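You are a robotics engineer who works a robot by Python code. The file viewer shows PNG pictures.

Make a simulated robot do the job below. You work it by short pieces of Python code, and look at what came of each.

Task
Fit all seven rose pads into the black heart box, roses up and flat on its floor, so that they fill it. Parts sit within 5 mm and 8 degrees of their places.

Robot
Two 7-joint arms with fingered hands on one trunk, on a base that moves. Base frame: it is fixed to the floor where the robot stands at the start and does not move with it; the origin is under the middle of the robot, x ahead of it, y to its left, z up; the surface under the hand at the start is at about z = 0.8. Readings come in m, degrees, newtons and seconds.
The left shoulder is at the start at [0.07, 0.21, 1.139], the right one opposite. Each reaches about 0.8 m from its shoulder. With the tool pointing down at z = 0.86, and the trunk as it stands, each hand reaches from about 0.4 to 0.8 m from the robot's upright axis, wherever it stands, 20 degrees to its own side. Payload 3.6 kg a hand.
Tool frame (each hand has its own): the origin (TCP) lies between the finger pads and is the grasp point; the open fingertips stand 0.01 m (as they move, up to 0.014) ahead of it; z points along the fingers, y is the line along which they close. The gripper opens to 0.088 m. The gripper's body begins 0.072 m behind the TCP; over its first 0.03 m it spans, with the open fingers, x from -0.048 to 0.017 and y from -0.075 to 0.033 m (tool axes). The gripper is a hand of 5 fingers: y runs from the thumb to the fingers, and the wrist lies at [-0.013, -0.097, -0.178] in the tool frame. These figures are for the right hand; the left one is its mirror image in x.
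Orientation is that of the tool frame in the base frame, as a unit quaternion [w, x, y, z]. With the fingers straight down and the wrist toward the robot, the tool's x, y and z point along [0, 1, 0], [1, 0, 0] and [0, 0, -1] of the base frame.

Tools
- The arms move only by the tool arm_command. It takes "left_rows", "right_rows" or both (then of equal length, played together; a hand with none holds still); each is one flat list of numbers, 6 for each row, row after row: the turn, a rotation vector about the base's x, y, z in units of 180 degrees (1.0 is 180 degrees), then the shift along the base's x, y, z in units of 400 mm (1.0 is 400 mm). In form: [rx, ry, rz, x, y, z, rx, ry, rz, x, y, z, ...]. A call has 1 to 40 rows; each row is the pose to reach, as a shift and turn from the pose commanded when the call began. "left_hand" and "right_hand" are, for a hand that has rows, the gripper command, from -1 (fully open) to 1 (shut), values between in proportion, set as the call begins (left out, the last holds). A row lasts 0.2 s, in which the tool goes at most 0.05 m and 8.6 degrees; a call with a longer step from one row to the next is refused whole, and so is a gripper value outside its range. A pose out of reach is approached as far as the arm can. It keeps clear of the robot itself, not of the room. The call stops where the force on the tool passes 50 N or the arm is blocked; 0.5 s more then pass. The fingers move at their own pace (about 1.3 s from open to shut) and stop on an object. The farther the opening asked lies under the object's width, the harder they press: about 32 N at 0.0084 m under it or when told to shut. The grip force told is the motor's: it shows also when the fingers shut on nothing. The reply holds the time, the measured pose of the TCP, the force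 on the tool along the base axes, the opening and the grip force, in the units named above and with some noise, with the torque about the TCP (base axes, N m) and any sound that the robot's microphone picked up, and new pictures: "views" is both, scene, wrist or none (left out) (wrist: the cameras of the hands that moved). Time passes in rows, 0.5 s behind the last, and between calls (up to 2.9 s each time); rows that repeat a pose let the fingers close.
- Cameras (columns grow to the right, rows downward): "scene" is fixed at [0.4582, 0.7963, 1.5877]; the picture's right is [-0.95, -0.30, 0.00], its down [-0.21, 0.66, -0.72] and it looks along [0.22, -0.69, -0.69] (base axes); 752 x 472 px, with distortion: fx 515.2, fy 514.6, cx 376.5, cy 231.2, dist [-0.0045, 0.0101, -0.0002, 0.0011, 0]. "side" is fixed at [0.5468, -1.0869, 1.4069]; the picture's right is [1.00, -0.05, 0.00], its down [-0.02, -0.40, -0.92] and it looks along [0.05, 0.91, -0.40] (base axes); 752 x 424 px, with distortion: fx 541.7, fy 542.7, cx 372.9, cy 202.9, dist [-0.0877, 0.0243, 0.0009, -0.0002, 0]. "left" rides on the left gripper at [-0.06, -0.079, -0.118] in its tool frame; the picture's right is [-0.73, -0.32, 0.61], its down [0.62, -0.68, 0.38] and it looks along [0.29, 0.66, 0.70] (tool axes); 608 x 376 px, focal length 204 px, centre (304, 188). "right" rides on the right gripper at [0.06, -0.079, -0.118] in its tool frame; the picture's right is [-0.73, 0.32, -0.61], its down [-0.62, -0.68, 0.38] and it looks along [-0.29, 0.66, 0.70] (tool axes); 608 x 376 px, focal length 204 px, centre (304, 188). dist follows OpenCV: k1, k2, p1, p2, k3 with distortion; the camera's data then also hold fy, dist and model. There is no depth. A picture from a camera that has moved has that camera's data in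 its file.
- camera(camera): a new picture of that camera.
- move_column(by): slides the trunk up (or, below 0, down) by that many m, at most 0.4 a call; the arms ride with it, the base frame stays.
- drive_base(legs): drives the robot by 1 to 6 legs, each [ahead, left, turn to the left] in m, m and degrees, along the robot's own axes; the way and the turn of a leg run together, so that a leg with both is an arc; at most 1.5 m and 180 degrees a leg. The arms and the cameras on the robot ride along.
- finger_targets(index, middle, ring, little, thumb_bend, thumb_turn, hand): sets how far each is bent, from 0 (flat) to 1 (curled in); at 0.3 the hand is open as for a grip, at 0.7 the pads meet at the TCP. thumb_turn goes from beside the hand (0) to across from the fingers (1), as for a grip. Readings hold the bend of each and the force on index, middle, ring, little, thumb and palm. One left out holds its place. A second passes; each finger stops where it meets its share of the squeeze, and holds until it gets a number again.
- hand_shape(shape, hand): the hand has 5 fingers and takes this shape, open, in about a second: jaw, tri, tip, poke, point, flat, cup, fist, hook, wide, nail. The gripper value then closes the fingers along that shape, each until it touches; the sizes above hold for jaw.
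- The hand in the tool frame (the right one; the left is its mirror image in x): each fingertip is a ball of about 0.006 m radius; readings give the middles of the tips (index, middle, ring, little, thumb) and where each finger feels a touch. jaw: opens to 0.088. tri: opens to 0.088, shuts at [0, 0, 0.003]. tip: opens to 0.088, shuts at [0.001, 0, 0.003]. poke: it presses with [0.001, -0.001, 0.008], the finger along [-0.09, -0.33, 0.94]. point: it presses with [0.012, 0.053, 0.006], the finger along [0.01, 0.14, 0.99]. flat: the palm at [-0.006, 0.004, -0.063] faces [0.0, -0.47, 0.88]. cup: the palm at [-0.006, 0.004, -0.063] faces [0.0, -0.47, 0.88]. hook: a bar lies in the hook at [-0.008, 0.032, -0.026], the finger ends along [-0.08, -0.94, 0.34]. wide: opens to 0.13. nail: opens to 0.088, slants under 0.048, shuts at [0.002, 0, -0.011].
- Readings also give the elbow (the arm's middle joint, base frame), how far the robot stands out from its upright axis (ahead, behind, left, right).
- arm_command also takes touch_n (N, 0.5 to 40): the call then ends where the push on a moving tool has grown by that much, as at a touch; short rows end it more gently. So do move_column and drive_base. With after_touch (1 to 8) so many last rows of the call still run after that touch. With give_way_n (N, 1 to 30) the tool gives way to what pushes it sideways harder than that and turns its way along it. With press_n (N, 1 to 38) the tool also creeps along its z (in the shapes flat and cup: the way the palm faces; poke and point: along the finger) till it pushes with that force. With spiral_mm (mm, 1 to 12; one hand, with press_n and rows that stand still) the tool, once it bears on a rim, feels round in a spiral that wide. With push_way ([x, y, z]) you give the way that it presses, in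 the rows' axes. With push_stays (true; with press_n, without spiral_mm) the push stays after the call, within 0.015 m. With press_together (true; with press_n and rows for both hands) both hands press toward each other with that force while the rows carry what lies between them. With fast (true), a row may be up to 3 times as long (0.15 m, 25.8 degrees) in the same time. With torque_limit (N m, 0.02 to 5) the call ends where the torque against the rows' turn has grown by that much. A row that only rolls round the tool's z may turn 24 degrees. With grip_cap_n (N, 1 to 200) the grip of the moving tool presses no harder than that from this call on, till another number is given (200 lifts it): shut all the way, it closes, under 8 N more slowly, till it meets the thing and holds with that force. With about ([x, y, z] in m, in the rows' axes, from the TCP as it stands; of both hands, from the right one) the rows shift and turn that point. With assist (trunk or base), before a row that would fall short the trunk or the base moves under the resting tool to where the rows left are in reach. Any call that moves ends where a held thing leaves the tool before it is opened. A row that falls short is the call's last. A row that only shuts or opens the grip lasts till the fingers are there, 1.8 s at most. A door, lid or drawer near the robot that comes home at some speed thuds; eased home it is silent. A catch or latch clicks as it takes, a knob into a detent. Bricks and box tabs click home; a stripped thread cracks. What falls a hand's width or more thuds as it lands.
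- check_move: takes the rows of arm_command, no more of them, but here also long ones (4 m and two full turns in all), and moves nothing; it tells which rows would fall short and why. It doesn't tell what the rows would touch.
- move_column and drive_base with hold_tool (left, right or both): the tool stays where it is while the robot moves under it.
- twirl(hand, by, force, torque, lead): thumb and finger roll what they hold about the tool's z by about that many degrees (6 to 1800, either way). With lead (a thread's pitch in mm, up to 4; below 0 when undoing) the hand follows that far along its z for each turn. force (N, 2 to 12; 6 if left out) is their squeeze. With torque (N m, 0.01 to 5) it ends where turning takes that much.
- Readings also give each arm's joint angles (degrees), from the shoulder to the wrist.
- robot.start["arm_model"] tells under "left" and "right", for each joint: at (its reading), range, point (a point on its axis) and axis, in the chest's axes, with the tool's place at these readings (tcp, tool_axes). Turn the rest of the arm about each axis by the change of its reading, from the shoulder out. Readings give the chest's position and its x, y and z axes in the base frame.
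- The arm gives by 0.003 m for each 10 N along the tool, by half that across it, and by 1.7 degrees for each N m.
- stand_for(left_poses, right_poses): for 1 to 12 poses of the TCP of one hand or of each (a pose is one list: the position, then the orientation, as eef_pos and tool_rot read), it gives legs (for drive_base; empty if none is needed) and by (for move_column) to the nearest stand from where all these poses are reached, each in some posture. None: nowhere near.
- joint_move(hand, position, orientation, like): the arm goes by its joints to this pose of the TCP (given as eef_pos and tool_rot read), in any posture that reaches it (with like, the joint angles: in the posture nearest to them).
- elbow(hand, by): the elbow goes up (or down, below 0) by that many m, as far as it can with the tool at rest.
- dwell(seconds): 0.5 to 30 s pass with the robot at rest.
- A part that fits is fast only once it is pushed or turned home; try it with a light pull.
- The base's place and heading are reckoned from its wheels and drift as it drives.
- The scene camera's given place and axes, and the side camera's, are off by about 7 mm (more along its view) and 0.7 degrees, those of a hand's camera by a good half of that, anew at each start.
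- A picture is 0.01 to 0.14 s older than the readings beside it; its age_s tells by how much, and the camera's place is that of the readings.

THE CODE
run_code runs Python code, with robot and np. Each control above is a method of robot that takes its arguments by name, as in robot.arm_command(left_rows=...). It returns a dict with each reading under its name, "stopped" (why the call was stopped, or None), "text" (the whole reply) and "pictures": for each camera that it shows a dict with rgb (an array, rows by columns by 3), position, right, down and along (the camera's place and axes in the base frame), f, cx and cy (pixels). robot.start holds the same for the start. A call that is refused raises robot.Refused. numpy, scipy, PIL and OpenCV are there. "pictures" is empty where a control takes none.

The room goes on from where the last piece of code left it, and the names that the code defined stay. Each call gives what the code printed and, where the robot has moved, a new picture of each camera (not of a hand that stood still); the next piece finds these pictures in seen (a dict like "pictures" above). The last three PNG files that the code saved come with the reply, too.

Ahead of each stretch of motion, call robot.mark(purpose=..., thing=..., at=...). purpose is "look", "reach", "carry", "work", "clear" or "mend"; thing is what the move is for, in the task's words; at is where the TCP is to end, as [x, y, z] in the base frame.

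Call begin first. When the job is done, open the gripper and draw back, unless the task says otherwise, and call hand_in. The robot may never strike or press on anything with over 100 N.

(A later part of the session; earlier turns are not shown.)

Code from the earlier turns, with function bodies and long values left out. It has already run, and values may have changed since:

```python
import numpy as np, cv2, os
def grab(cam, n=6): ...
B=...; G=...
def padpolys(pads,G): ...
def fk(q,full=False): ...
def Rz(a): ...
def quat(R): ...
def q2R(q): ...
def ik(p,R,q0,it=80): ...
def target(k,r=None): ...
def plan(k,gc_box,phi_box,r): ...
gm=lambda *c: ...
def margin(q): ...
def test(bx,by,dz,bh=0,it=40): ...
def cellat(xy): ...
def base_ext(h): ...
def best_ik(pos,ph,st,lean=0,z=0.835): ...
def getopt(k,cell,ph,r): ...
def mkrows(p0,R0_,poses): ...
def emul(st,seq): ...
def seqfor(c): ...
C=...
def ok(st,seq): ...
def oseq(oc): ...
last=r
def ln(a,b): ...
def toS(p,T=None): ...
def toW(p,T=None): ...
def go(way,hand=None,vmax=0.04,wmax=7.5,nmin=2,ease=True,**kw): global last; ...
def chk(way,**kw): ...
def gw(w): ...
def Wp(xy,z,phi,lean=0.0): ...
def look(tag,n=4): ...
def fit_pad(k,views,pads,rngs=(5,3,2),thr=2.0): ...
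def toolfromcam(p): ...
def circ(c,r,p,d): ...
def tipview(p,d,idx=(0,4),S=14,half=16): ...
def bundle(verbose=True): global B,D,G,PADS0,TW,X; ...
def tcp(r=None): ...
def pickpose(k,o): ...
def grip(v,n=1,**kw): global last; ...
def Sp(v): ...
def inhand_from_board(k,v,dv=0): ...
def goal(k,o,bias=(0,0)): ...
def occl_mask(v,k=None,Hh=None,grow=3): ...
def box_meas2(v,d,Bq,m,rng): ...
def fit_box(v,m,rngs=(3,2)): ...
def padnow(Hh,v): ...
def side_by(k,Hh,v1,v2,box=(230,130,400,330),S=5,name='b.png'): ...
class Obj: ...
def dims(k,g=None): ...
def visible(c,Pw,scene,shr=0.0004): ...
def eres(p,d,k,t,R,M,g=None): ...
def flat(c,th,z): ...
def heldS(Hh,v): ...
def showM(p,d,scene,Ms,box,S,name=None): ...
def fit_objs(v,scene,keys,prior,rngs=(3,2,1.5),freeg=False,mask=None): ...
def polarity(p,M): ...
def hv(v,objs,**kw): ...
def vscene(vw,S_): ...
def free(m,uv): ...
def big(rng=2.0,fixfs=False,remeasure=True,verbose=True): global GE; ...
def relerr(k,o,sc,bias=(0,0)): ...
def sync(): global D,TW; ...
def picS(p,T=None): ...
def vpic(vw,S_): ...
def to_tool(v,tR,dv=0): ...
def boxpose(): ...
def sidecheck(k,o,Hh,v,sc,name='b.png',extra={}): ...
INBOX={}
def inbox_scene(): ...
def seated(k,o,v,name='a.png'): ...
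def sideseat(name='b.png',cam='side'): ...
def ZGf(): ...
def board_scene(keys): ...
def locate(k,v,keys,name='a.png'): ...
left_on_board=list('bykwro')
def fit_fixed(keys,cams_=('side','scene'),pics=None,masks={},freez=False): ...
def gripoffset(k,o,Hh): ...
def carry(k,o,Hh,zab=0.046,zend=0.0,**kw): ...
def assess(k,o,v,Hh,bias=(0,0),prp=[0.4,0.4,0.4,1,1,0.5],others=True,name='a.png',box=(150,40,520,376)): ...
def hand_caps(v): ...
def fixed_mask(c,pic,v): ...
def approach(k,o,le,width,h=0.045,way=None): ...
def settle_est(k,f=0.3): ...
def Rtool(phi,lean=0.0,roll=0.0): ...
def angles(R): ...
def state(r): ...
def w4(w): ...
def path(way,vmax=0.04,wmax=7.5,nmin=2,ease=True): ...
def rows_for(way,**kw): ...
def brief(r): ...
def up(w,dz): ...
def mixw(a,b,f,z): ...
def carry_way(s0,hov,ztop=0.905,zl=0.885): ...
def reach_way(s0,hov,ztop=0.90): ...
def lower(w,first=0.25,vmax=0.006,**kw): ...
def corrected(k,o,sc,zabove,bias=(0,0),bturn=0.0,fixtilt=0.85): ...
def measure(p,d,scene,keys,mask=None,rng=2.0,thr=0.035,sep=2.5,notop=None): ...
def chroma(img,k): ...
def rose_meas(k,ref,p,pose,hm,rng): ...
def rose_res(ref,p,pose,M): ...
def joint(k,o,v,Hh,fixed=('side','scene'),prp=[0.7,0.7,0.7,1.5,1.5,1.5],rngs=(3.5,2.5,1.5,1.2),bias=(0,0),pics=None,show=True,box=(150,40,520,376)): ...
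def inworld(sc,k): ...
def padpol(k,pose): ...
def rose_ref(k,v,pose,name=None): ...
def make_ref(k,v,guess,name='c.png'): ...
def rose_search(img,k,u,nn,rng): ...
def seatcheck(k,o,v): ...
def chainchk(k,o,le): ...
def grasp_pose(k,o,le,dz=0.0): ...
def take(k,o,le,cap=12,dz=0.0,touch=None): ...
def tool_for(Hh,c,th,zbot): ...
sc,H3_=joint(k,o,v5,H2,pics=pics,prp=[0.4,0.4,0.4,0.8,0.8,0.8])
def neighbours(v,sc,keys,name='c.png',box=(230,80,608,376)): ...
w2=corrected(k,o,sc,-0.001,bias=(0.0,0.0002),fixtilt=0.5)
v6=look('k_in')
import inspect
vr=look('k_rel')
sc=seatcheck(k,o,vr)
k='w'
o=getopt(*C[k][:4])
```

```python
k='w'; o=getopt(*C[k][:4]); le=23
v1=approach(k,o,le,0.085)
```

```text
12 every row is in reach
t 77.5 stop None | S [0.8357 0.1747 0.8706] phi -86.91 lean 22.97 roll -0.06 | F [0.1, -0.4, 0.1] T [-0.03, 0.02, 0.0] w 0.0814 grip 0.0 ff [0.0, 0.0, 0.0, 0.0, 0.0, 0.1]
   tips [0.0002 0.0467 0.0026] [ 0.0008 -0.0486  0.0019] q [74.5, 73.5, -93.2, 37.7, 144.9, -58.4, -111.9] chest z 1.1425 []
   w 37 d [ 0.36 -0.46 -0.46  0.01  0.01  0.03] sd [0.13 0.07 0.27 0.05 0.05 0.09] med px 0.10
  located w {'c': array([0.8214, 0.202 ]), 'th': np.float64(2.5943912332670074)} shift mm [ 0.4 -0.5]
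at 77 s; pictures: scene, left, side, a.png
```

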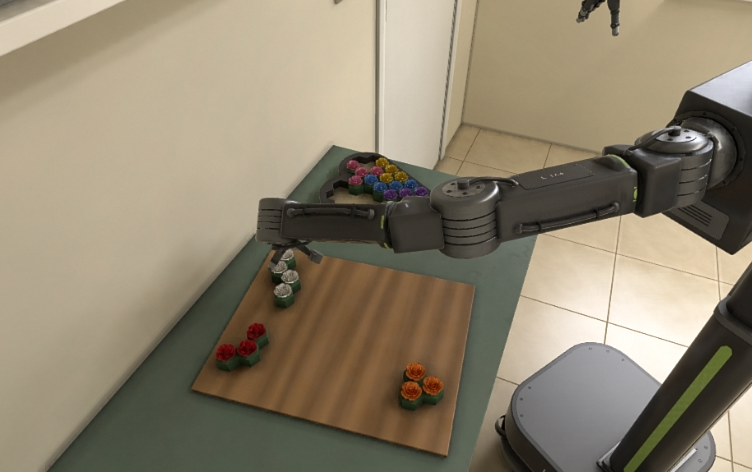

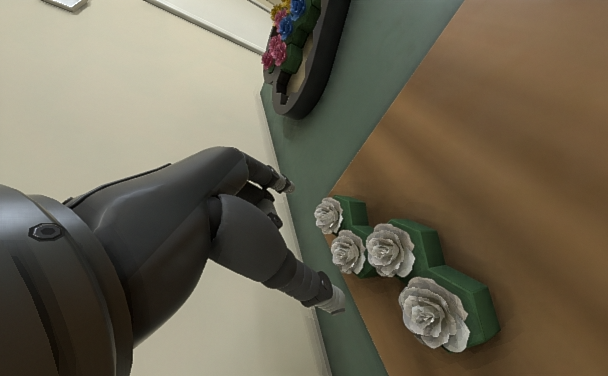

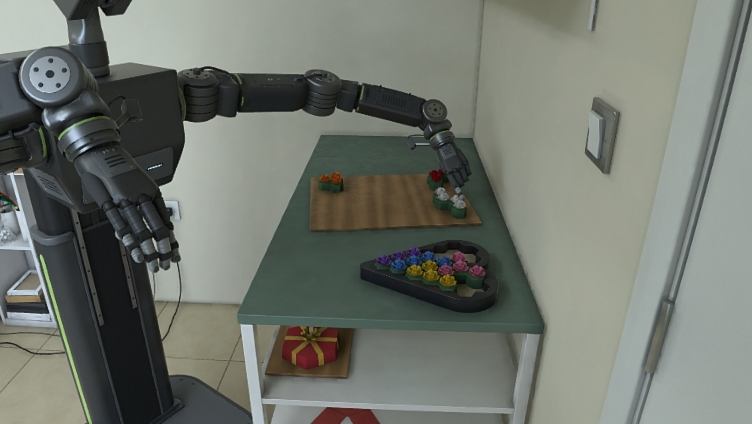

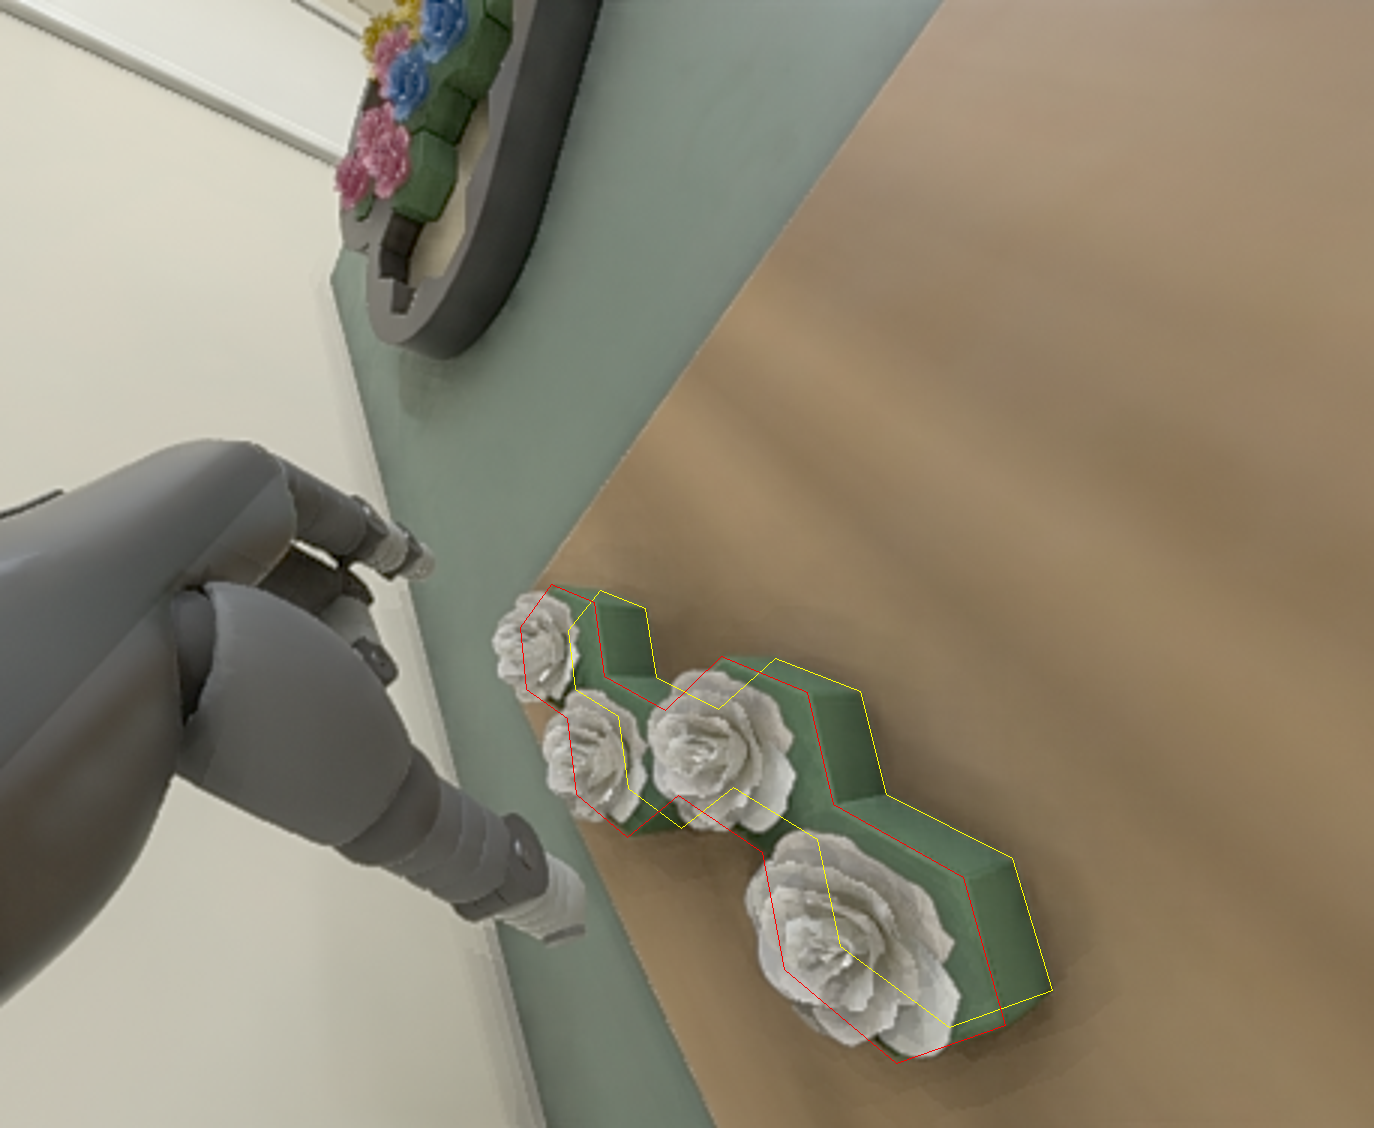

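```python
settle_est(k,0.5)
pics={c:grab(c,10) for c in ('side','scene')}
m=np.zeros(pics['scene']['rgb'].shape[:2],bool); m[196:,:]=True; m[:,428:]=True
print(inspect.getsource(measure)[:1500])
out,bx,_=fit_fixed(['p','b','y','k'],pics=pics,masks={'scene':m})
out2,bx,_=fit_fixed(['p','b','y','k'],pics=pics,masks={'scene':m},freez=True)
sideseat(); sideseat('c.png','scene')
```

```text
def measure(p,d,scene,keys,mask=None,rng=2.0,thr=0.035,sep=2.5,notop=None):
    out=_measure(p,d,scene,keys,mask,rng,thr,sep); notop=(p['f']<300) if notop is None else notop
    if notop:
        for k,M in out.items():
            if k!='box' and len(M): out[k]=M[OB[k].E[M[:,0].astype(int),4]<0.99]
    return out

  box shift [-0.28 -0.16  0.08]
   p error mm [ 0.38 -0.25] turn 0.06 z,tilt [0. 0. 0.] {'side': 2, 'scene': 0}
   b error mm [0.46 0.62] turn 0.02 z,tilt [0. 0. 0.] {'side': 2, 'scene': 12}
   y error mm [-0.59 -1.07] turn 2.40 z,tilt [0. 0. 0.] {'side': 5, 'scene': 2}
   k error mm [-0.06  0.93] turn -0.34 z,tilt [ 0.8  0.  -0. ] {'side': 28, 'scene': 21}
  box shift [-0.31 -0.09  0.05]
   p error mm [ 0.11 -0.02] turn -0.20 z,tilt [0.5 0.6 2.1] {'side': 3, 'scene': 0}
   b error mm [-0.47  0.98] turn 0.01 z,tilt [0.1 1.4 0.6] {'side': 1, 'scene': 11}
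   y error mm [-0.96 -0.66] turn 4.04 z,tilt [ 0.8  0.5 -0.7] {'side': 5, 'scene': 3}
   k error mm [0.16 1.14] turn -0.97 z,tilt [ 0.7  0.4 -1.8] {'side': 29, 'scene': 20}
at 77 s; pictures: b.png, c.png
```

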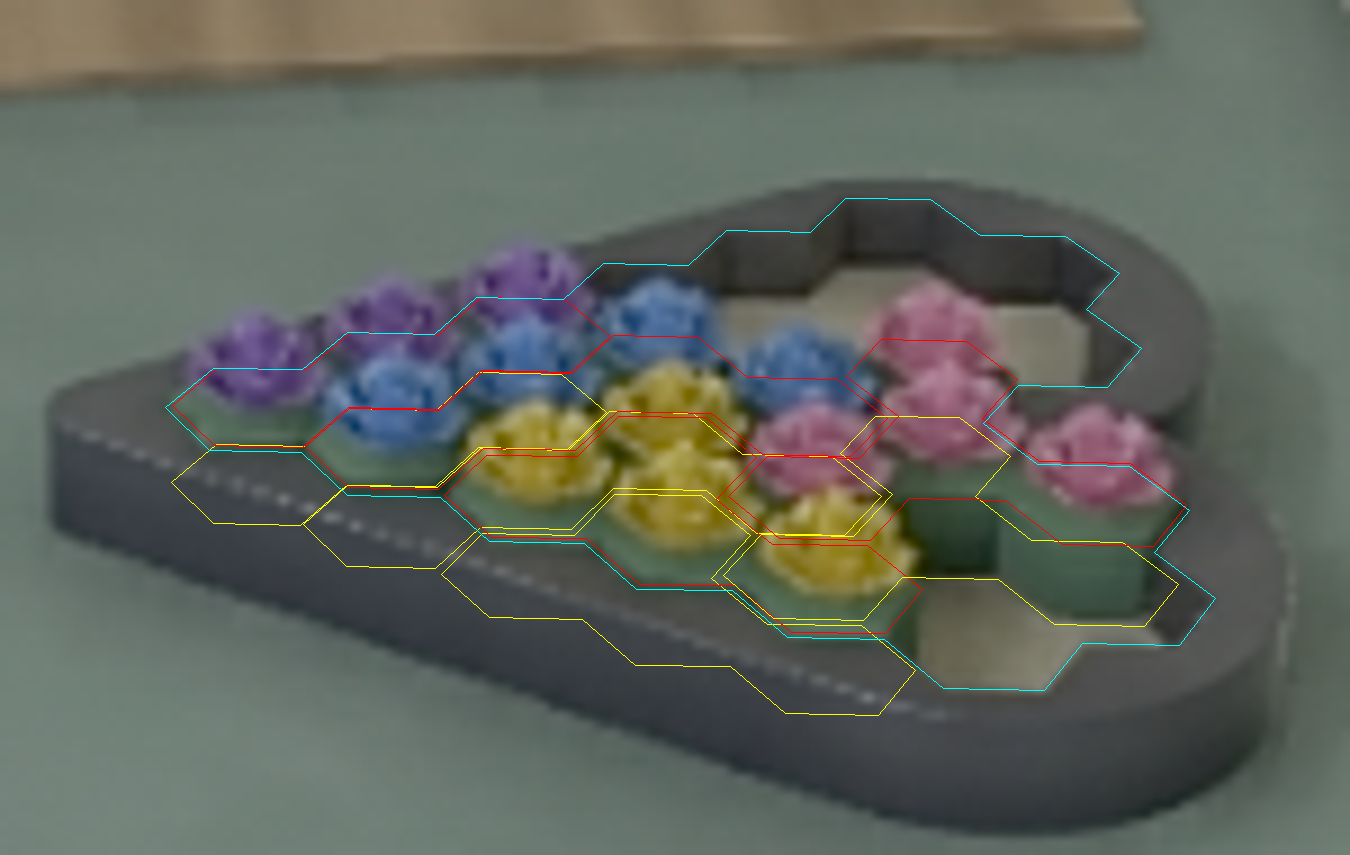

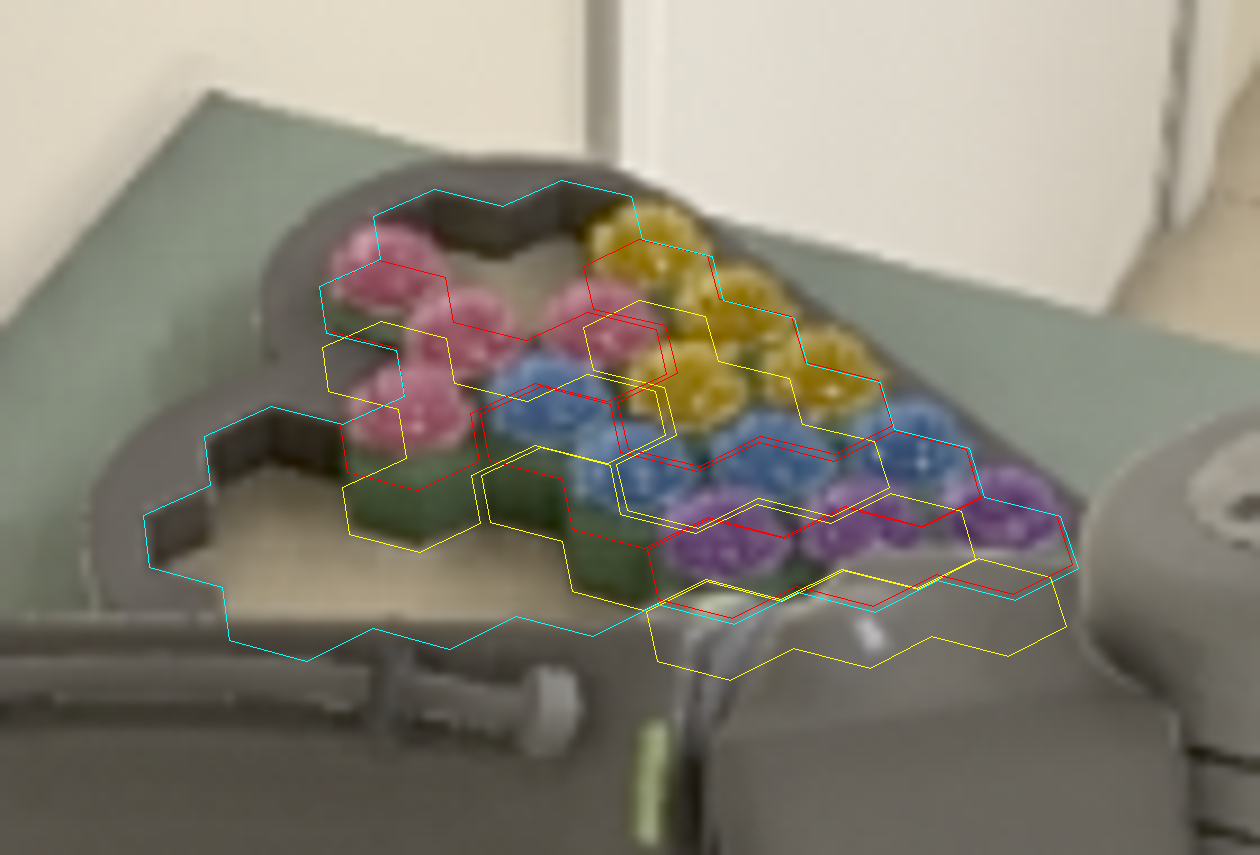

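```python
INBOX['k']=dict(c=target('k')[0]+np.array([0.0003,0.001]),th=-60.3)
HH,vc=take(k,o,le,cap=14,dz=0.0,touch=4)
```

```text
t 80.1 stop None | S [0.8372 0.1766 0.8273] phi -86.93 lean 22.96 roll 0.06 | F [-0.1, 0.7, 0.1] T [-0.01, 0.02, -0.03] w 0.0814 grip 0.0 ff [0.0, 0.7, 0.0, 0.0, 0.0, 0.0]
   tips [-0.0001  0.0475  0.0017] [ 0.0008 -0.0486  0.0019] q [64.6, 67.3, -85.2, 27.1, 147.2, -60.1, -118.2] chest z 1.1378 ['left_touch: [-, [0.0084, 0.0177, -0.0189], -, -, -]']
   w 36 d [-0.58 -0.04  0.09  0.02  0.01 -0.11] sd [0.08 0.05 0.16 0.05 0.05 0.07] med px 0.15
  located w {'c': array([0.8207, 0.2022]), 'th': np.float64(2.4763315871412694)} shift mm [-0.6 -0. ]
   w 36 d [ 0.    0.   -0.02  0.01  0.   -0.  ] sd [0.08 0.05 0.16 0.03 0.03 0.07] med px 0.11
  rose points 158 grip point [-0.0071  0.0007  0.0173]
  grip point, level axes [0.0002 0.0007 0.0188]
t 82.4 stop None | S [0.8371 0.1765 0.8272] phi -86.93 lean 22.98 roll 0.14 | F [-0.5, -0.6, -0.1] T [0.03, -0.01, 0.05] w 0.0706 grip 13.4 ff [12.4, 0.5, 0.1, 0.1, 13.1, 0.0]
   tips [-0.0004  0.0384  0.0047] [ 0.0001 -0.0374  0.0039] q [64.6, 67.4, -85.2, 27.4, 147.2, -59.8, -118.0] chest z 1.1378 ['left_touch: [[-0.001, 0.0358, 0.0006], -, -, -, [0.0006, -0.0353, 0.0031]]']
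   w 35 d [ 0.13  0.84 -0.05  0.05  0.55  0.  ] sd [0.12 0.08 0.17 0.2  0.46 0.1 ] med px 0.12
  grip point in tool [-0.007  -0.0002  0.0176]
at 82 s; pictures: scene, left, side, c.png, a.png
```

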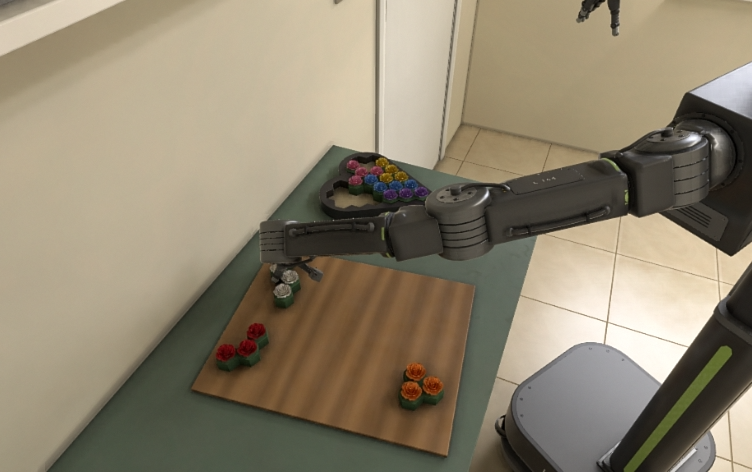

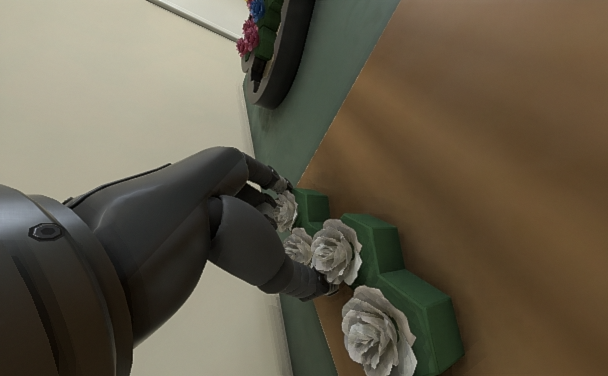

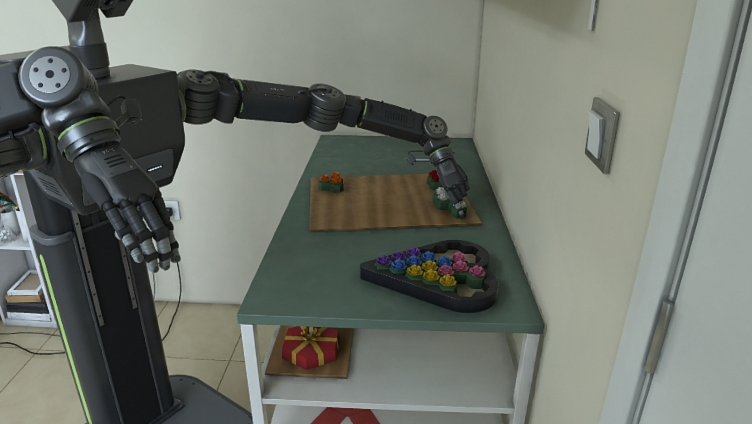

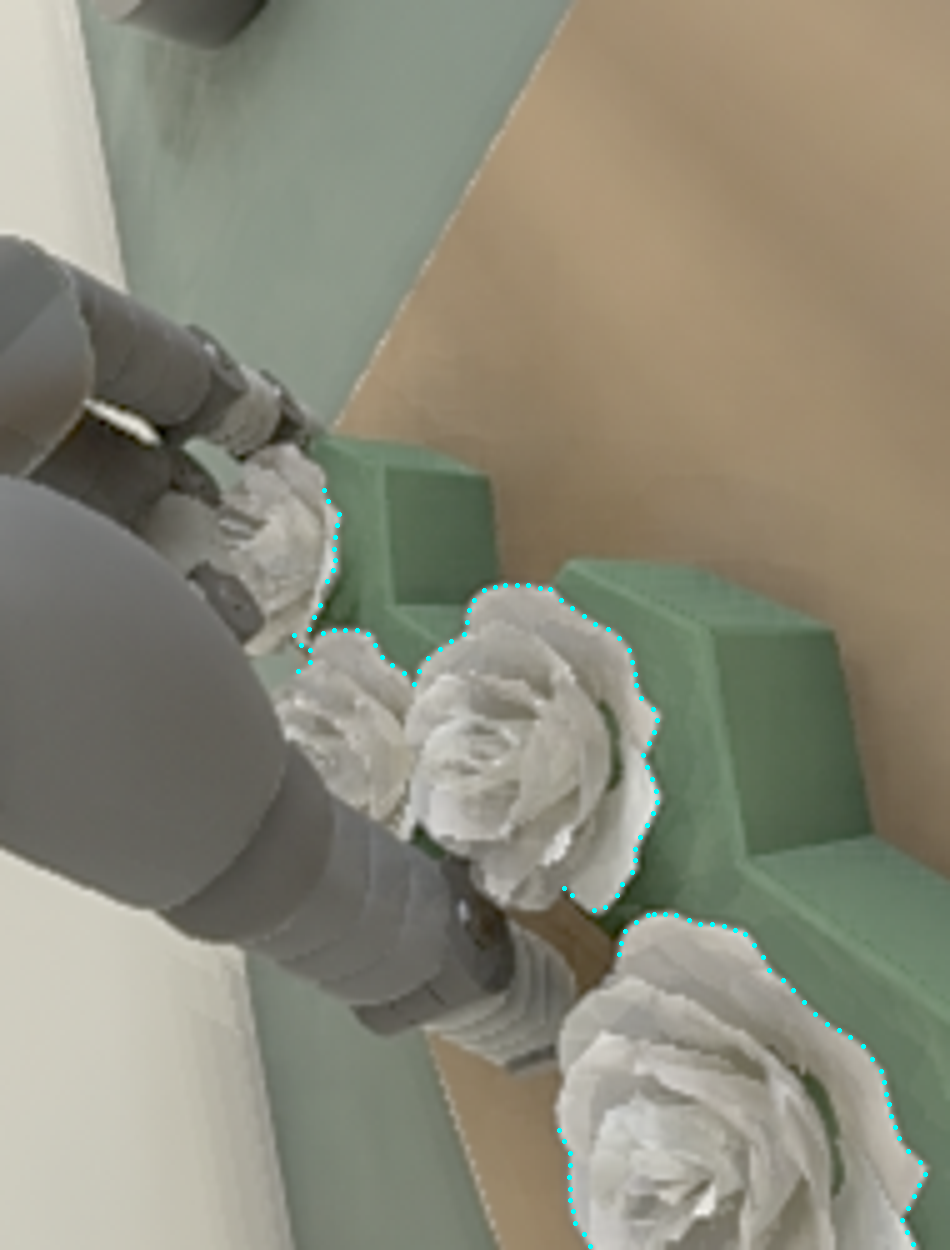

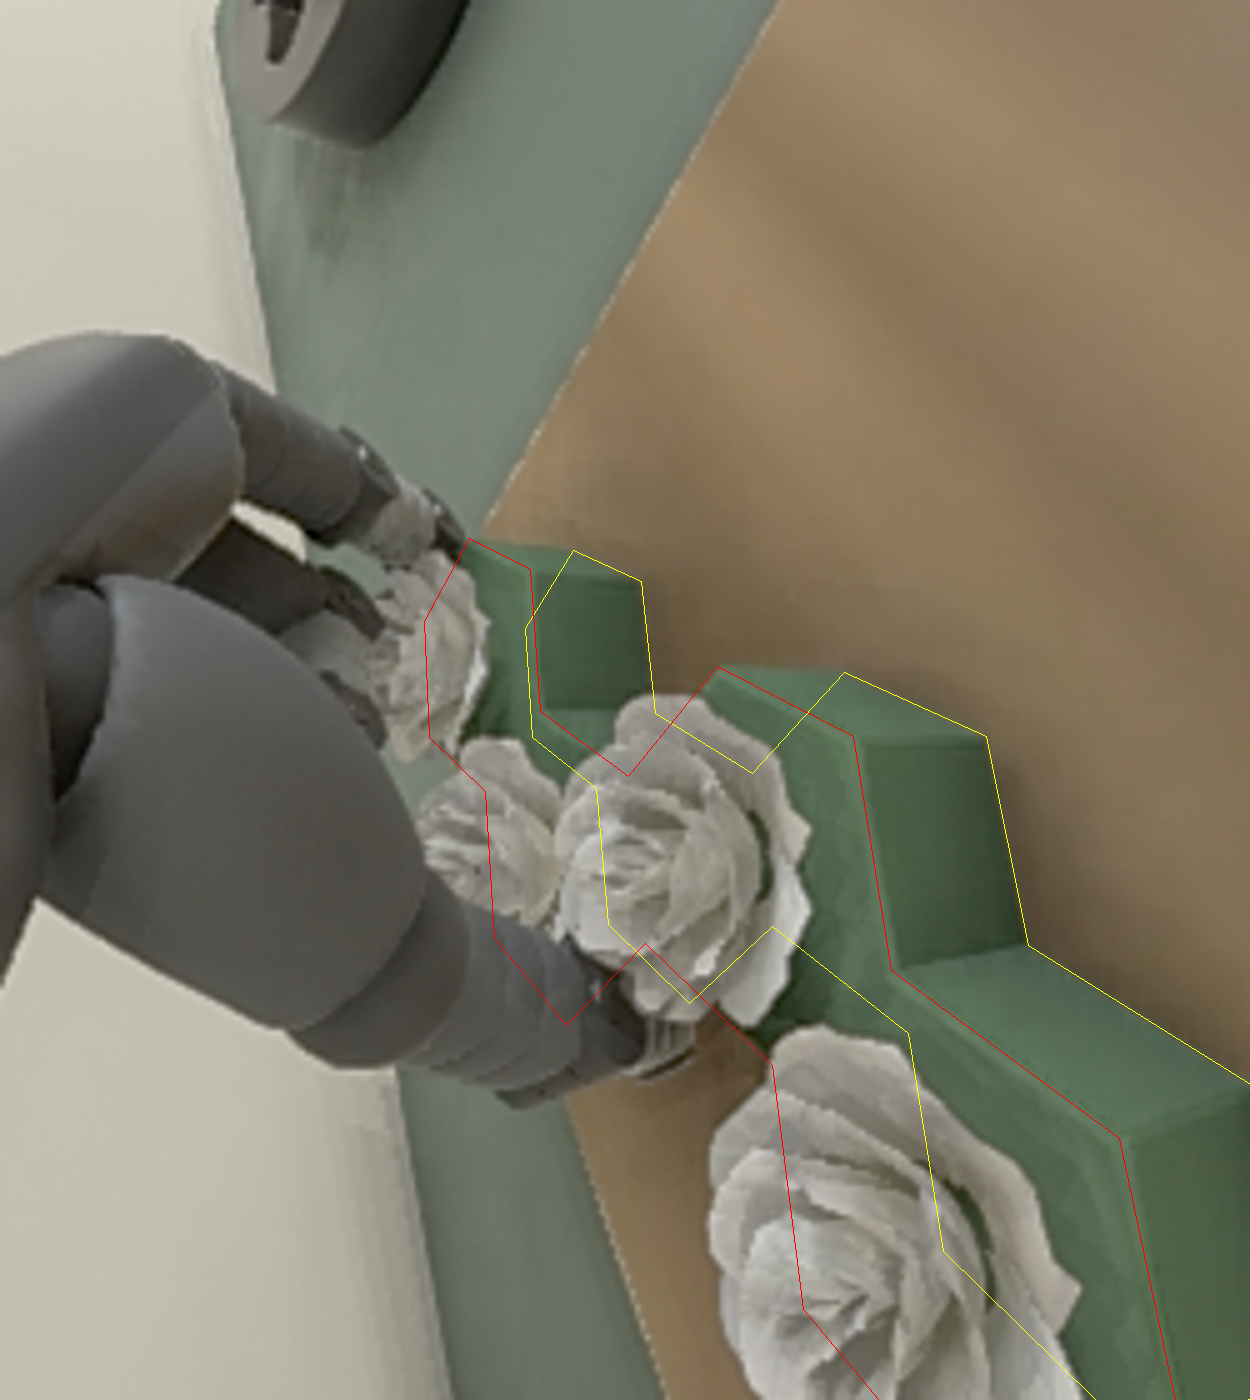

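```python
vh=carry(k,o,HH,zab=0.048,zend=0.010)
if vh is not None:
    left_on_board.remove(k)
    pics={c:grab(c,8) for c in ('side','scene')}
    sc,H2=joint(k,o,vh,HH,pics=pics,prp=[1,1,1,3,3,3],rngs=(4,3,2,1.5,1.2))
    side_by(k,HH,vc,vh,box=(230,130,480,376),S=3,name='c.png')
```

```text
12 every row is in reach
t 85.3 stop None | S [ 0.7992 -0.0873  0.878 ] phi -33.98 lean 23.60 roll 0.09 | F [0.6, 0.2, -0.3] T [0.01, -0.03, 0.01] w 0.0706 grip 14.3 ff [12.5, 0.1, 0.0, 0.0, 12.5, 0.0]
   tips [0.0017 0.04   0.0038] [-0.0009 -0.038   0.0036] q [80.8, 55.8, -92.5, 78.7, 45.9, -58.7, 34.7] chest z 1.1389 ['left_touch: [[0.0005, 0.0373, 0.0001], -, -, -, [-0.0011, -0.0341, 0.0031]]']
  hand [ 1.19  1.3   0.48  0.12  0.17 -0.23] slip [ 0.48 -0.22  0.11 -0.77 -0.74  0.76] {'box': 65, 'w': 31} rose 147 0.10 {'side': 67, 'scene': 25}
 HELD  pad error in box frame mm [1.7  0.15] turn 0.85 above floor 49.0 tilt [-0.62  0.51]
at 85 s; pictures: scene, left, side, a.png, b.png, c.png
```

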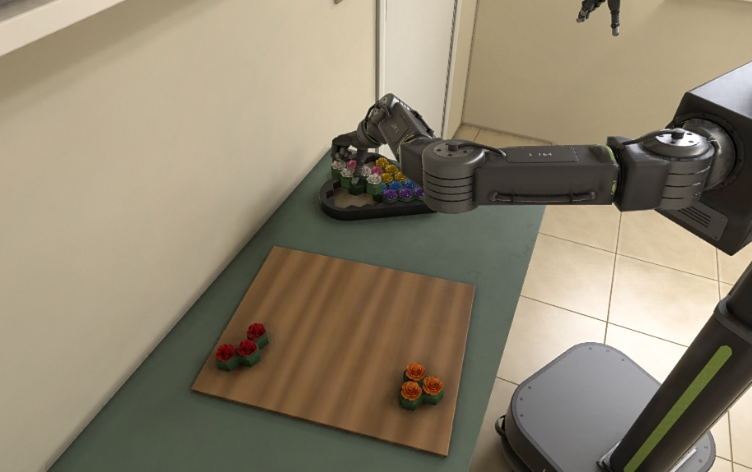

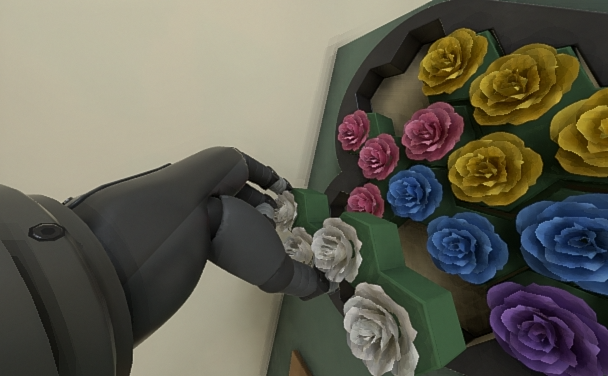

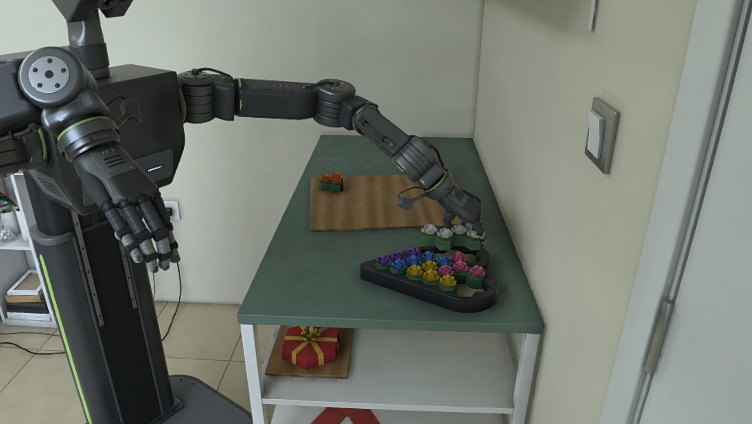

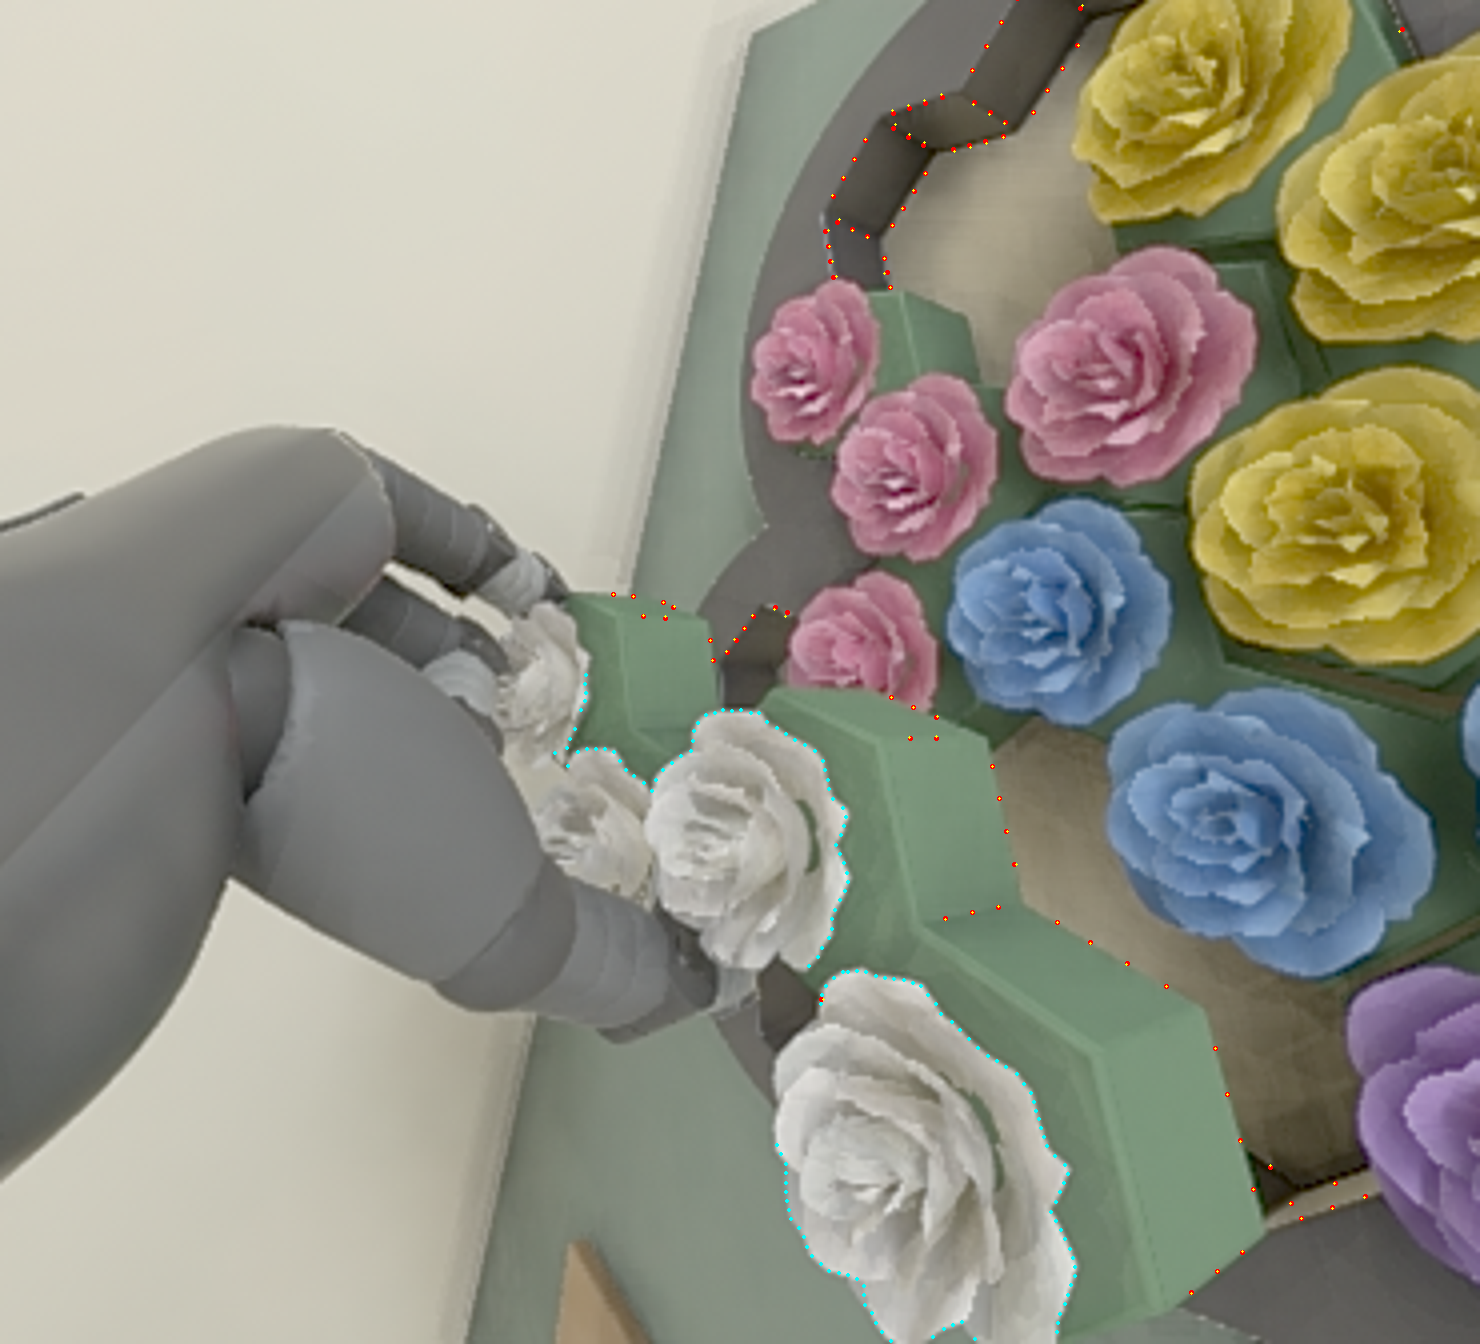

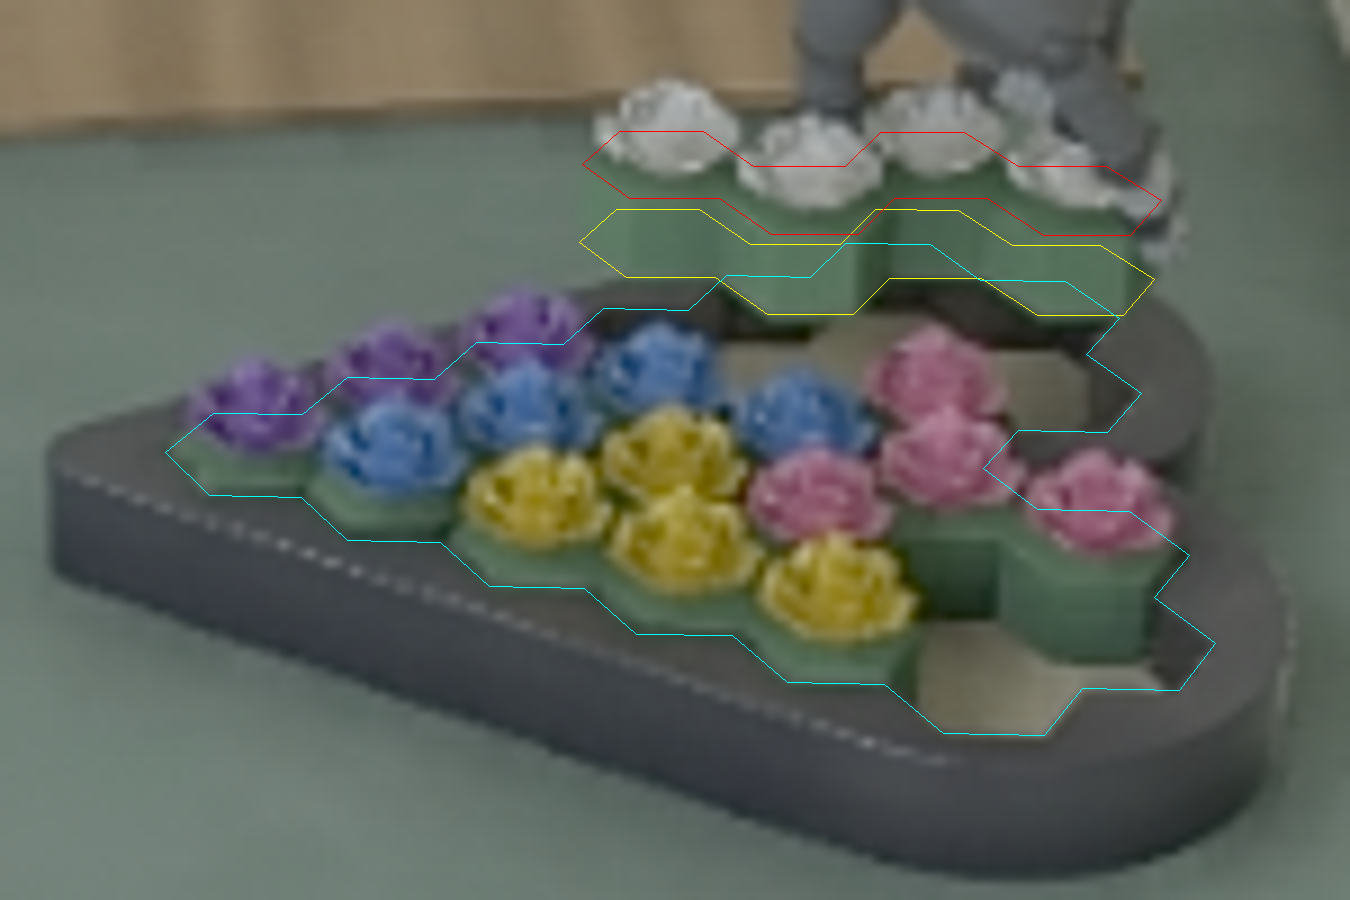

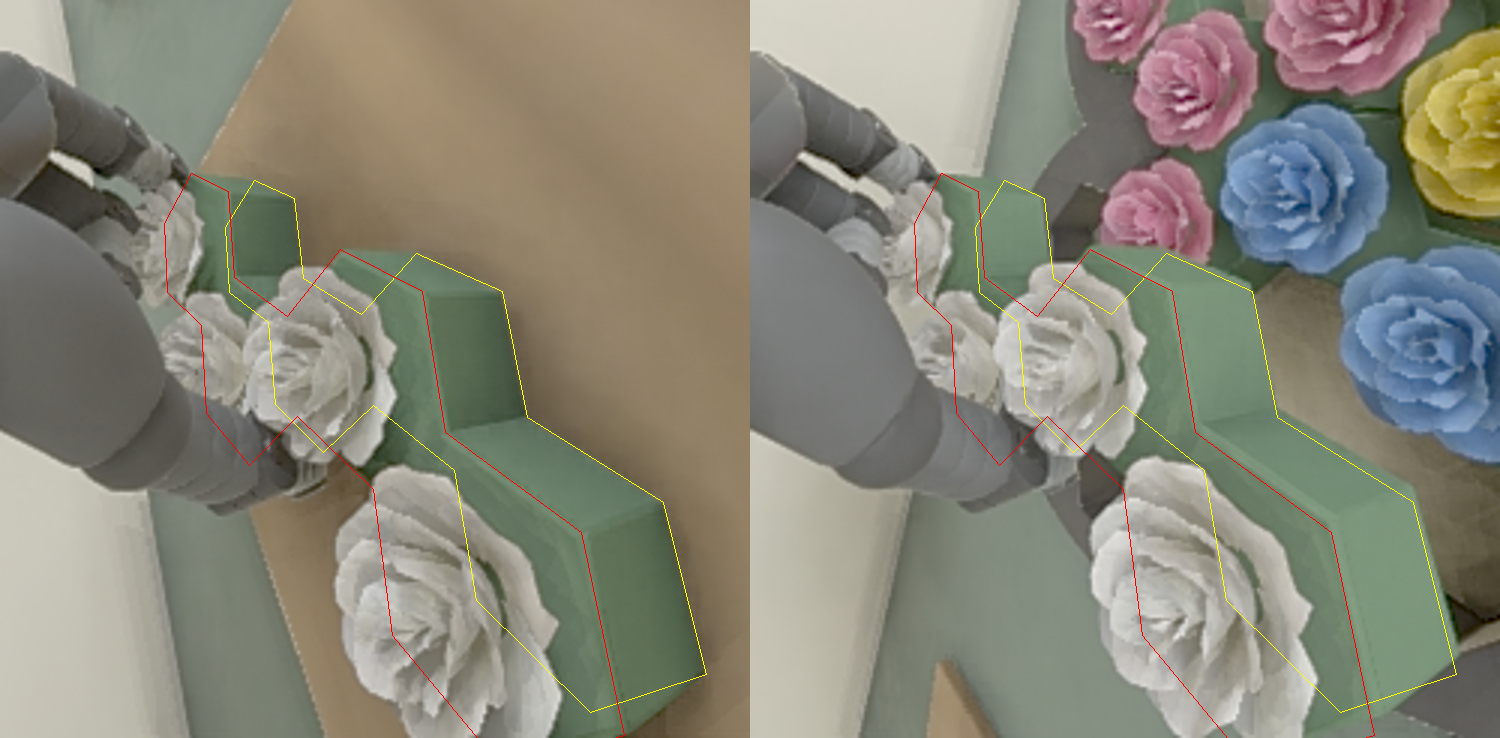

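```python
s2=neighbours(vh,sc,['p','b','y','k'],box=(300,0,608,376))
print(G, B)
```

```text
p 0 d [0. 0. 0. 0. 0. 0.] sd [1.   1.   0.05 0.02 0.02 0.7 ] med px -1.00
   b 4 d [-0.54 -0.81 -0.   -0.    0.   -0.1 ] sd [0.34 0.25 0.05 0.02 0.02 0.65] med px 0.10
   y 4 d [ 0.01  0.07  0.   -0.    0.   -0.09] sd [0.66 0.68 0.05 0.02 0.02 0.25] med px 0.29
   k 9 d [ 0.25 -0.56  0.   -0.   -0.    0.28] sd [0.1  0.29 0.05 0.02 0.02 0.34] med px 0.06
    p  pad error in box frame mm [ 0.3 -0.2] turn 0.00 above floor 0.0 tilt [-0.  0.]
    b  pad error in box frame mm [-0.67 -0.26] turn -0.40 above floor -0.0 tilt [0. 0.]
    y  pad error in box frame mm [-0.2  -0.23] turn 0.61 above floor 0.0 tilt [0. 0.]
    k  pad error in box frame mm [0.59 0.46] turn -0.02 above floor 0.0 tilt [-0. -0.]
{'zb': np.float64(0.8084801653461595), 'off': np.float64(-0.0006754935800435035), 'zr': np.float64(0.8401189009562949), 'h': np.float64(0.020776688835100178)} {'c': array([ 0.6249, -0.1165]), 'th': np.float64(-4.898460000467288), 'off': np.float64(0.00043353534390435137), 'zt': np.float64(0.8303059456488266), 'zf': np.float64(0.8103034643472868)}
at 85 s; pictures: c.png
```

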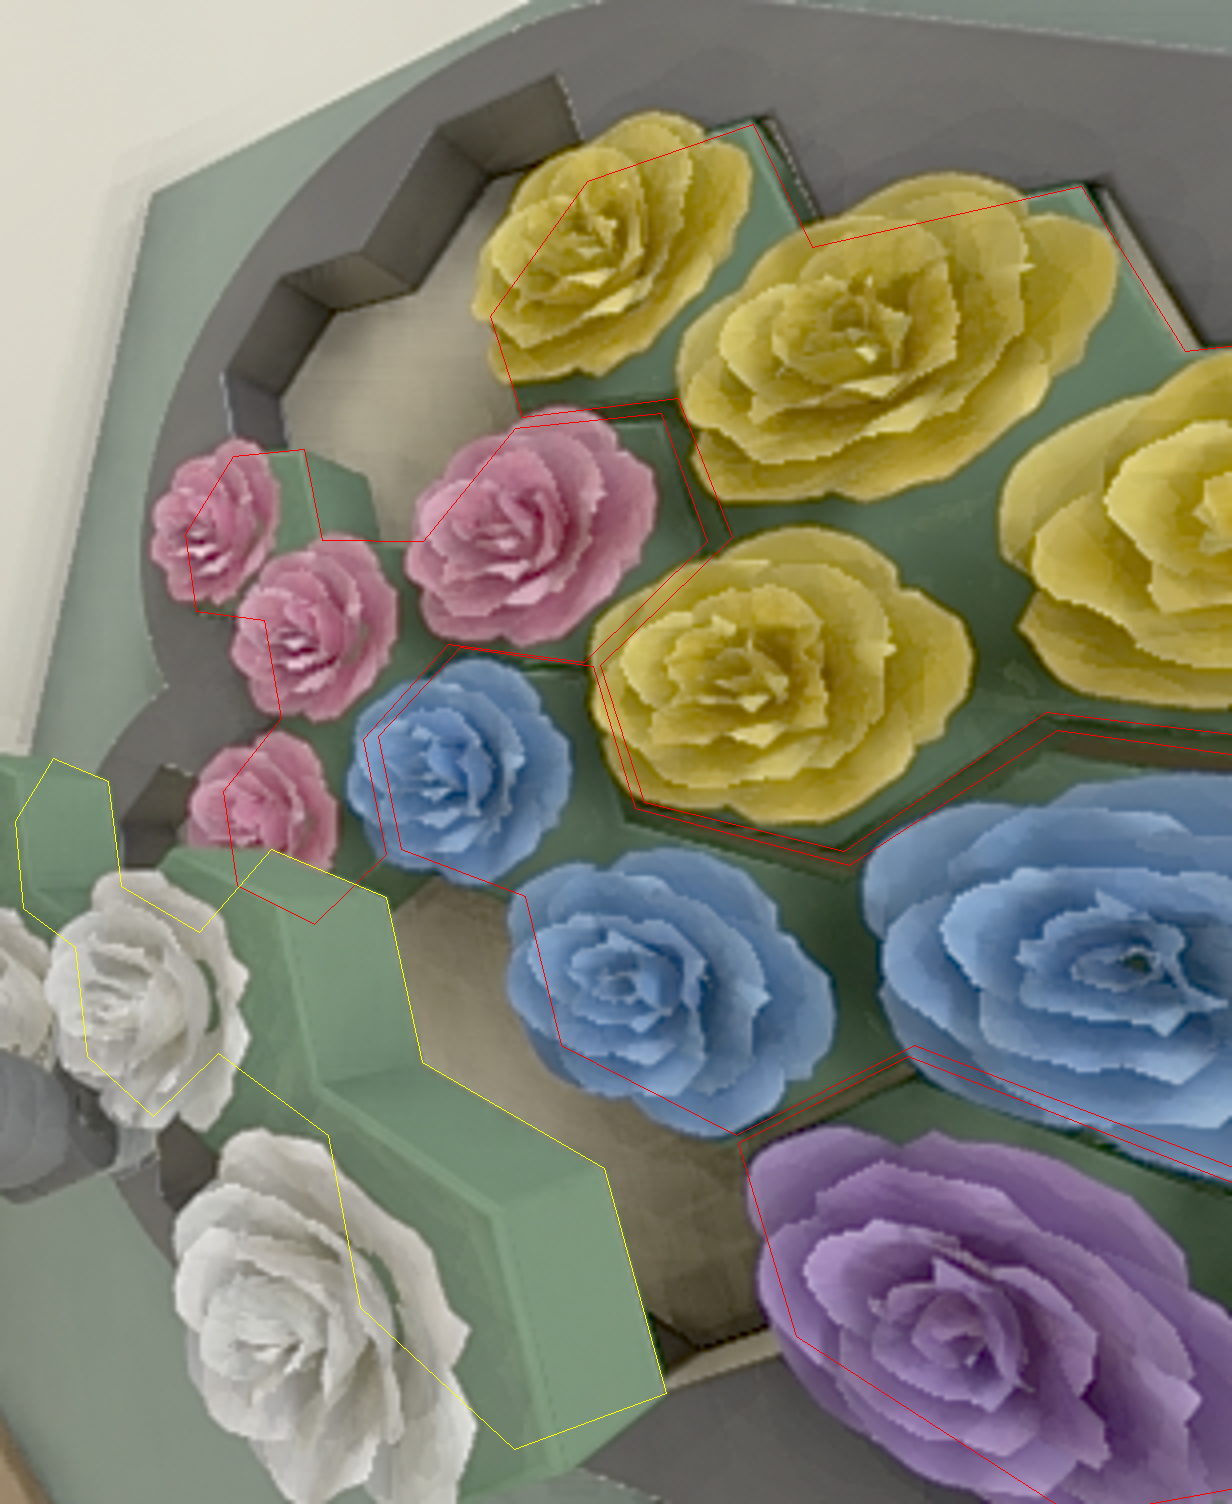

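```python
INBOX['k']=dict(c=target('k')[0]+np.array([0.0005,0.0006]),th=-60.1); INBOX['b']=dict(c=target('b')[0]+np.array([-0.0004,0.0002]),th=-60.3)
w1=corrected(k,o,sc,0.0255,bias=(0,0.0002)); lower(w1,first=0.2,touch_n=2.5,vmax=0.005,wmax=2.0,ease=False)
v5=look('w_rim'); sc,H3_=joint(k,o,v5,H2,prp=[0.4,0.4,0.4,0.8,0.8,0.8])
```

```text
t 86.8 stop None | S [ 0.7991 -0.0881  0.8536] phi -35.08 lean 23.84 roll 0.58 | F [-0.1, 0.6, -0.2] T [-0.02, -0.01, -0.03] w 0.0706 grip 13.7 ff [12.5, 0.2, 0.0, 0.0, 12.4, 0.0]
   tips [0.0017 0.04   0.0038] [-0.0009 -0.038   0.0036] q [77.8, 54.5, -93.1, 76.6, 44.2, -55.3, 35.6] chest z 1.1437 ['left_touch: [[-0.0002, 0.0373, 0.0004], -, -, -, [-0.0007, -0.0336, 0.0031]]']
  hand [ 0.02  0.85  1.38 -0.06  0.08 -0.24] slip [ 0.1   0.16  0.11  0.14 -0.07 -0.04] {'box': 51, 'w': 18} rose 148 0.11 {'side': 37, 'scene': 35}
 HELD  pad error in box frame mm [ 0.53 -0.26] turn -0.31 above floor 25.8 tilt [-0.47  0.1 ]
at 87 s; pictures: scene, left, side, a.png, b.png
```

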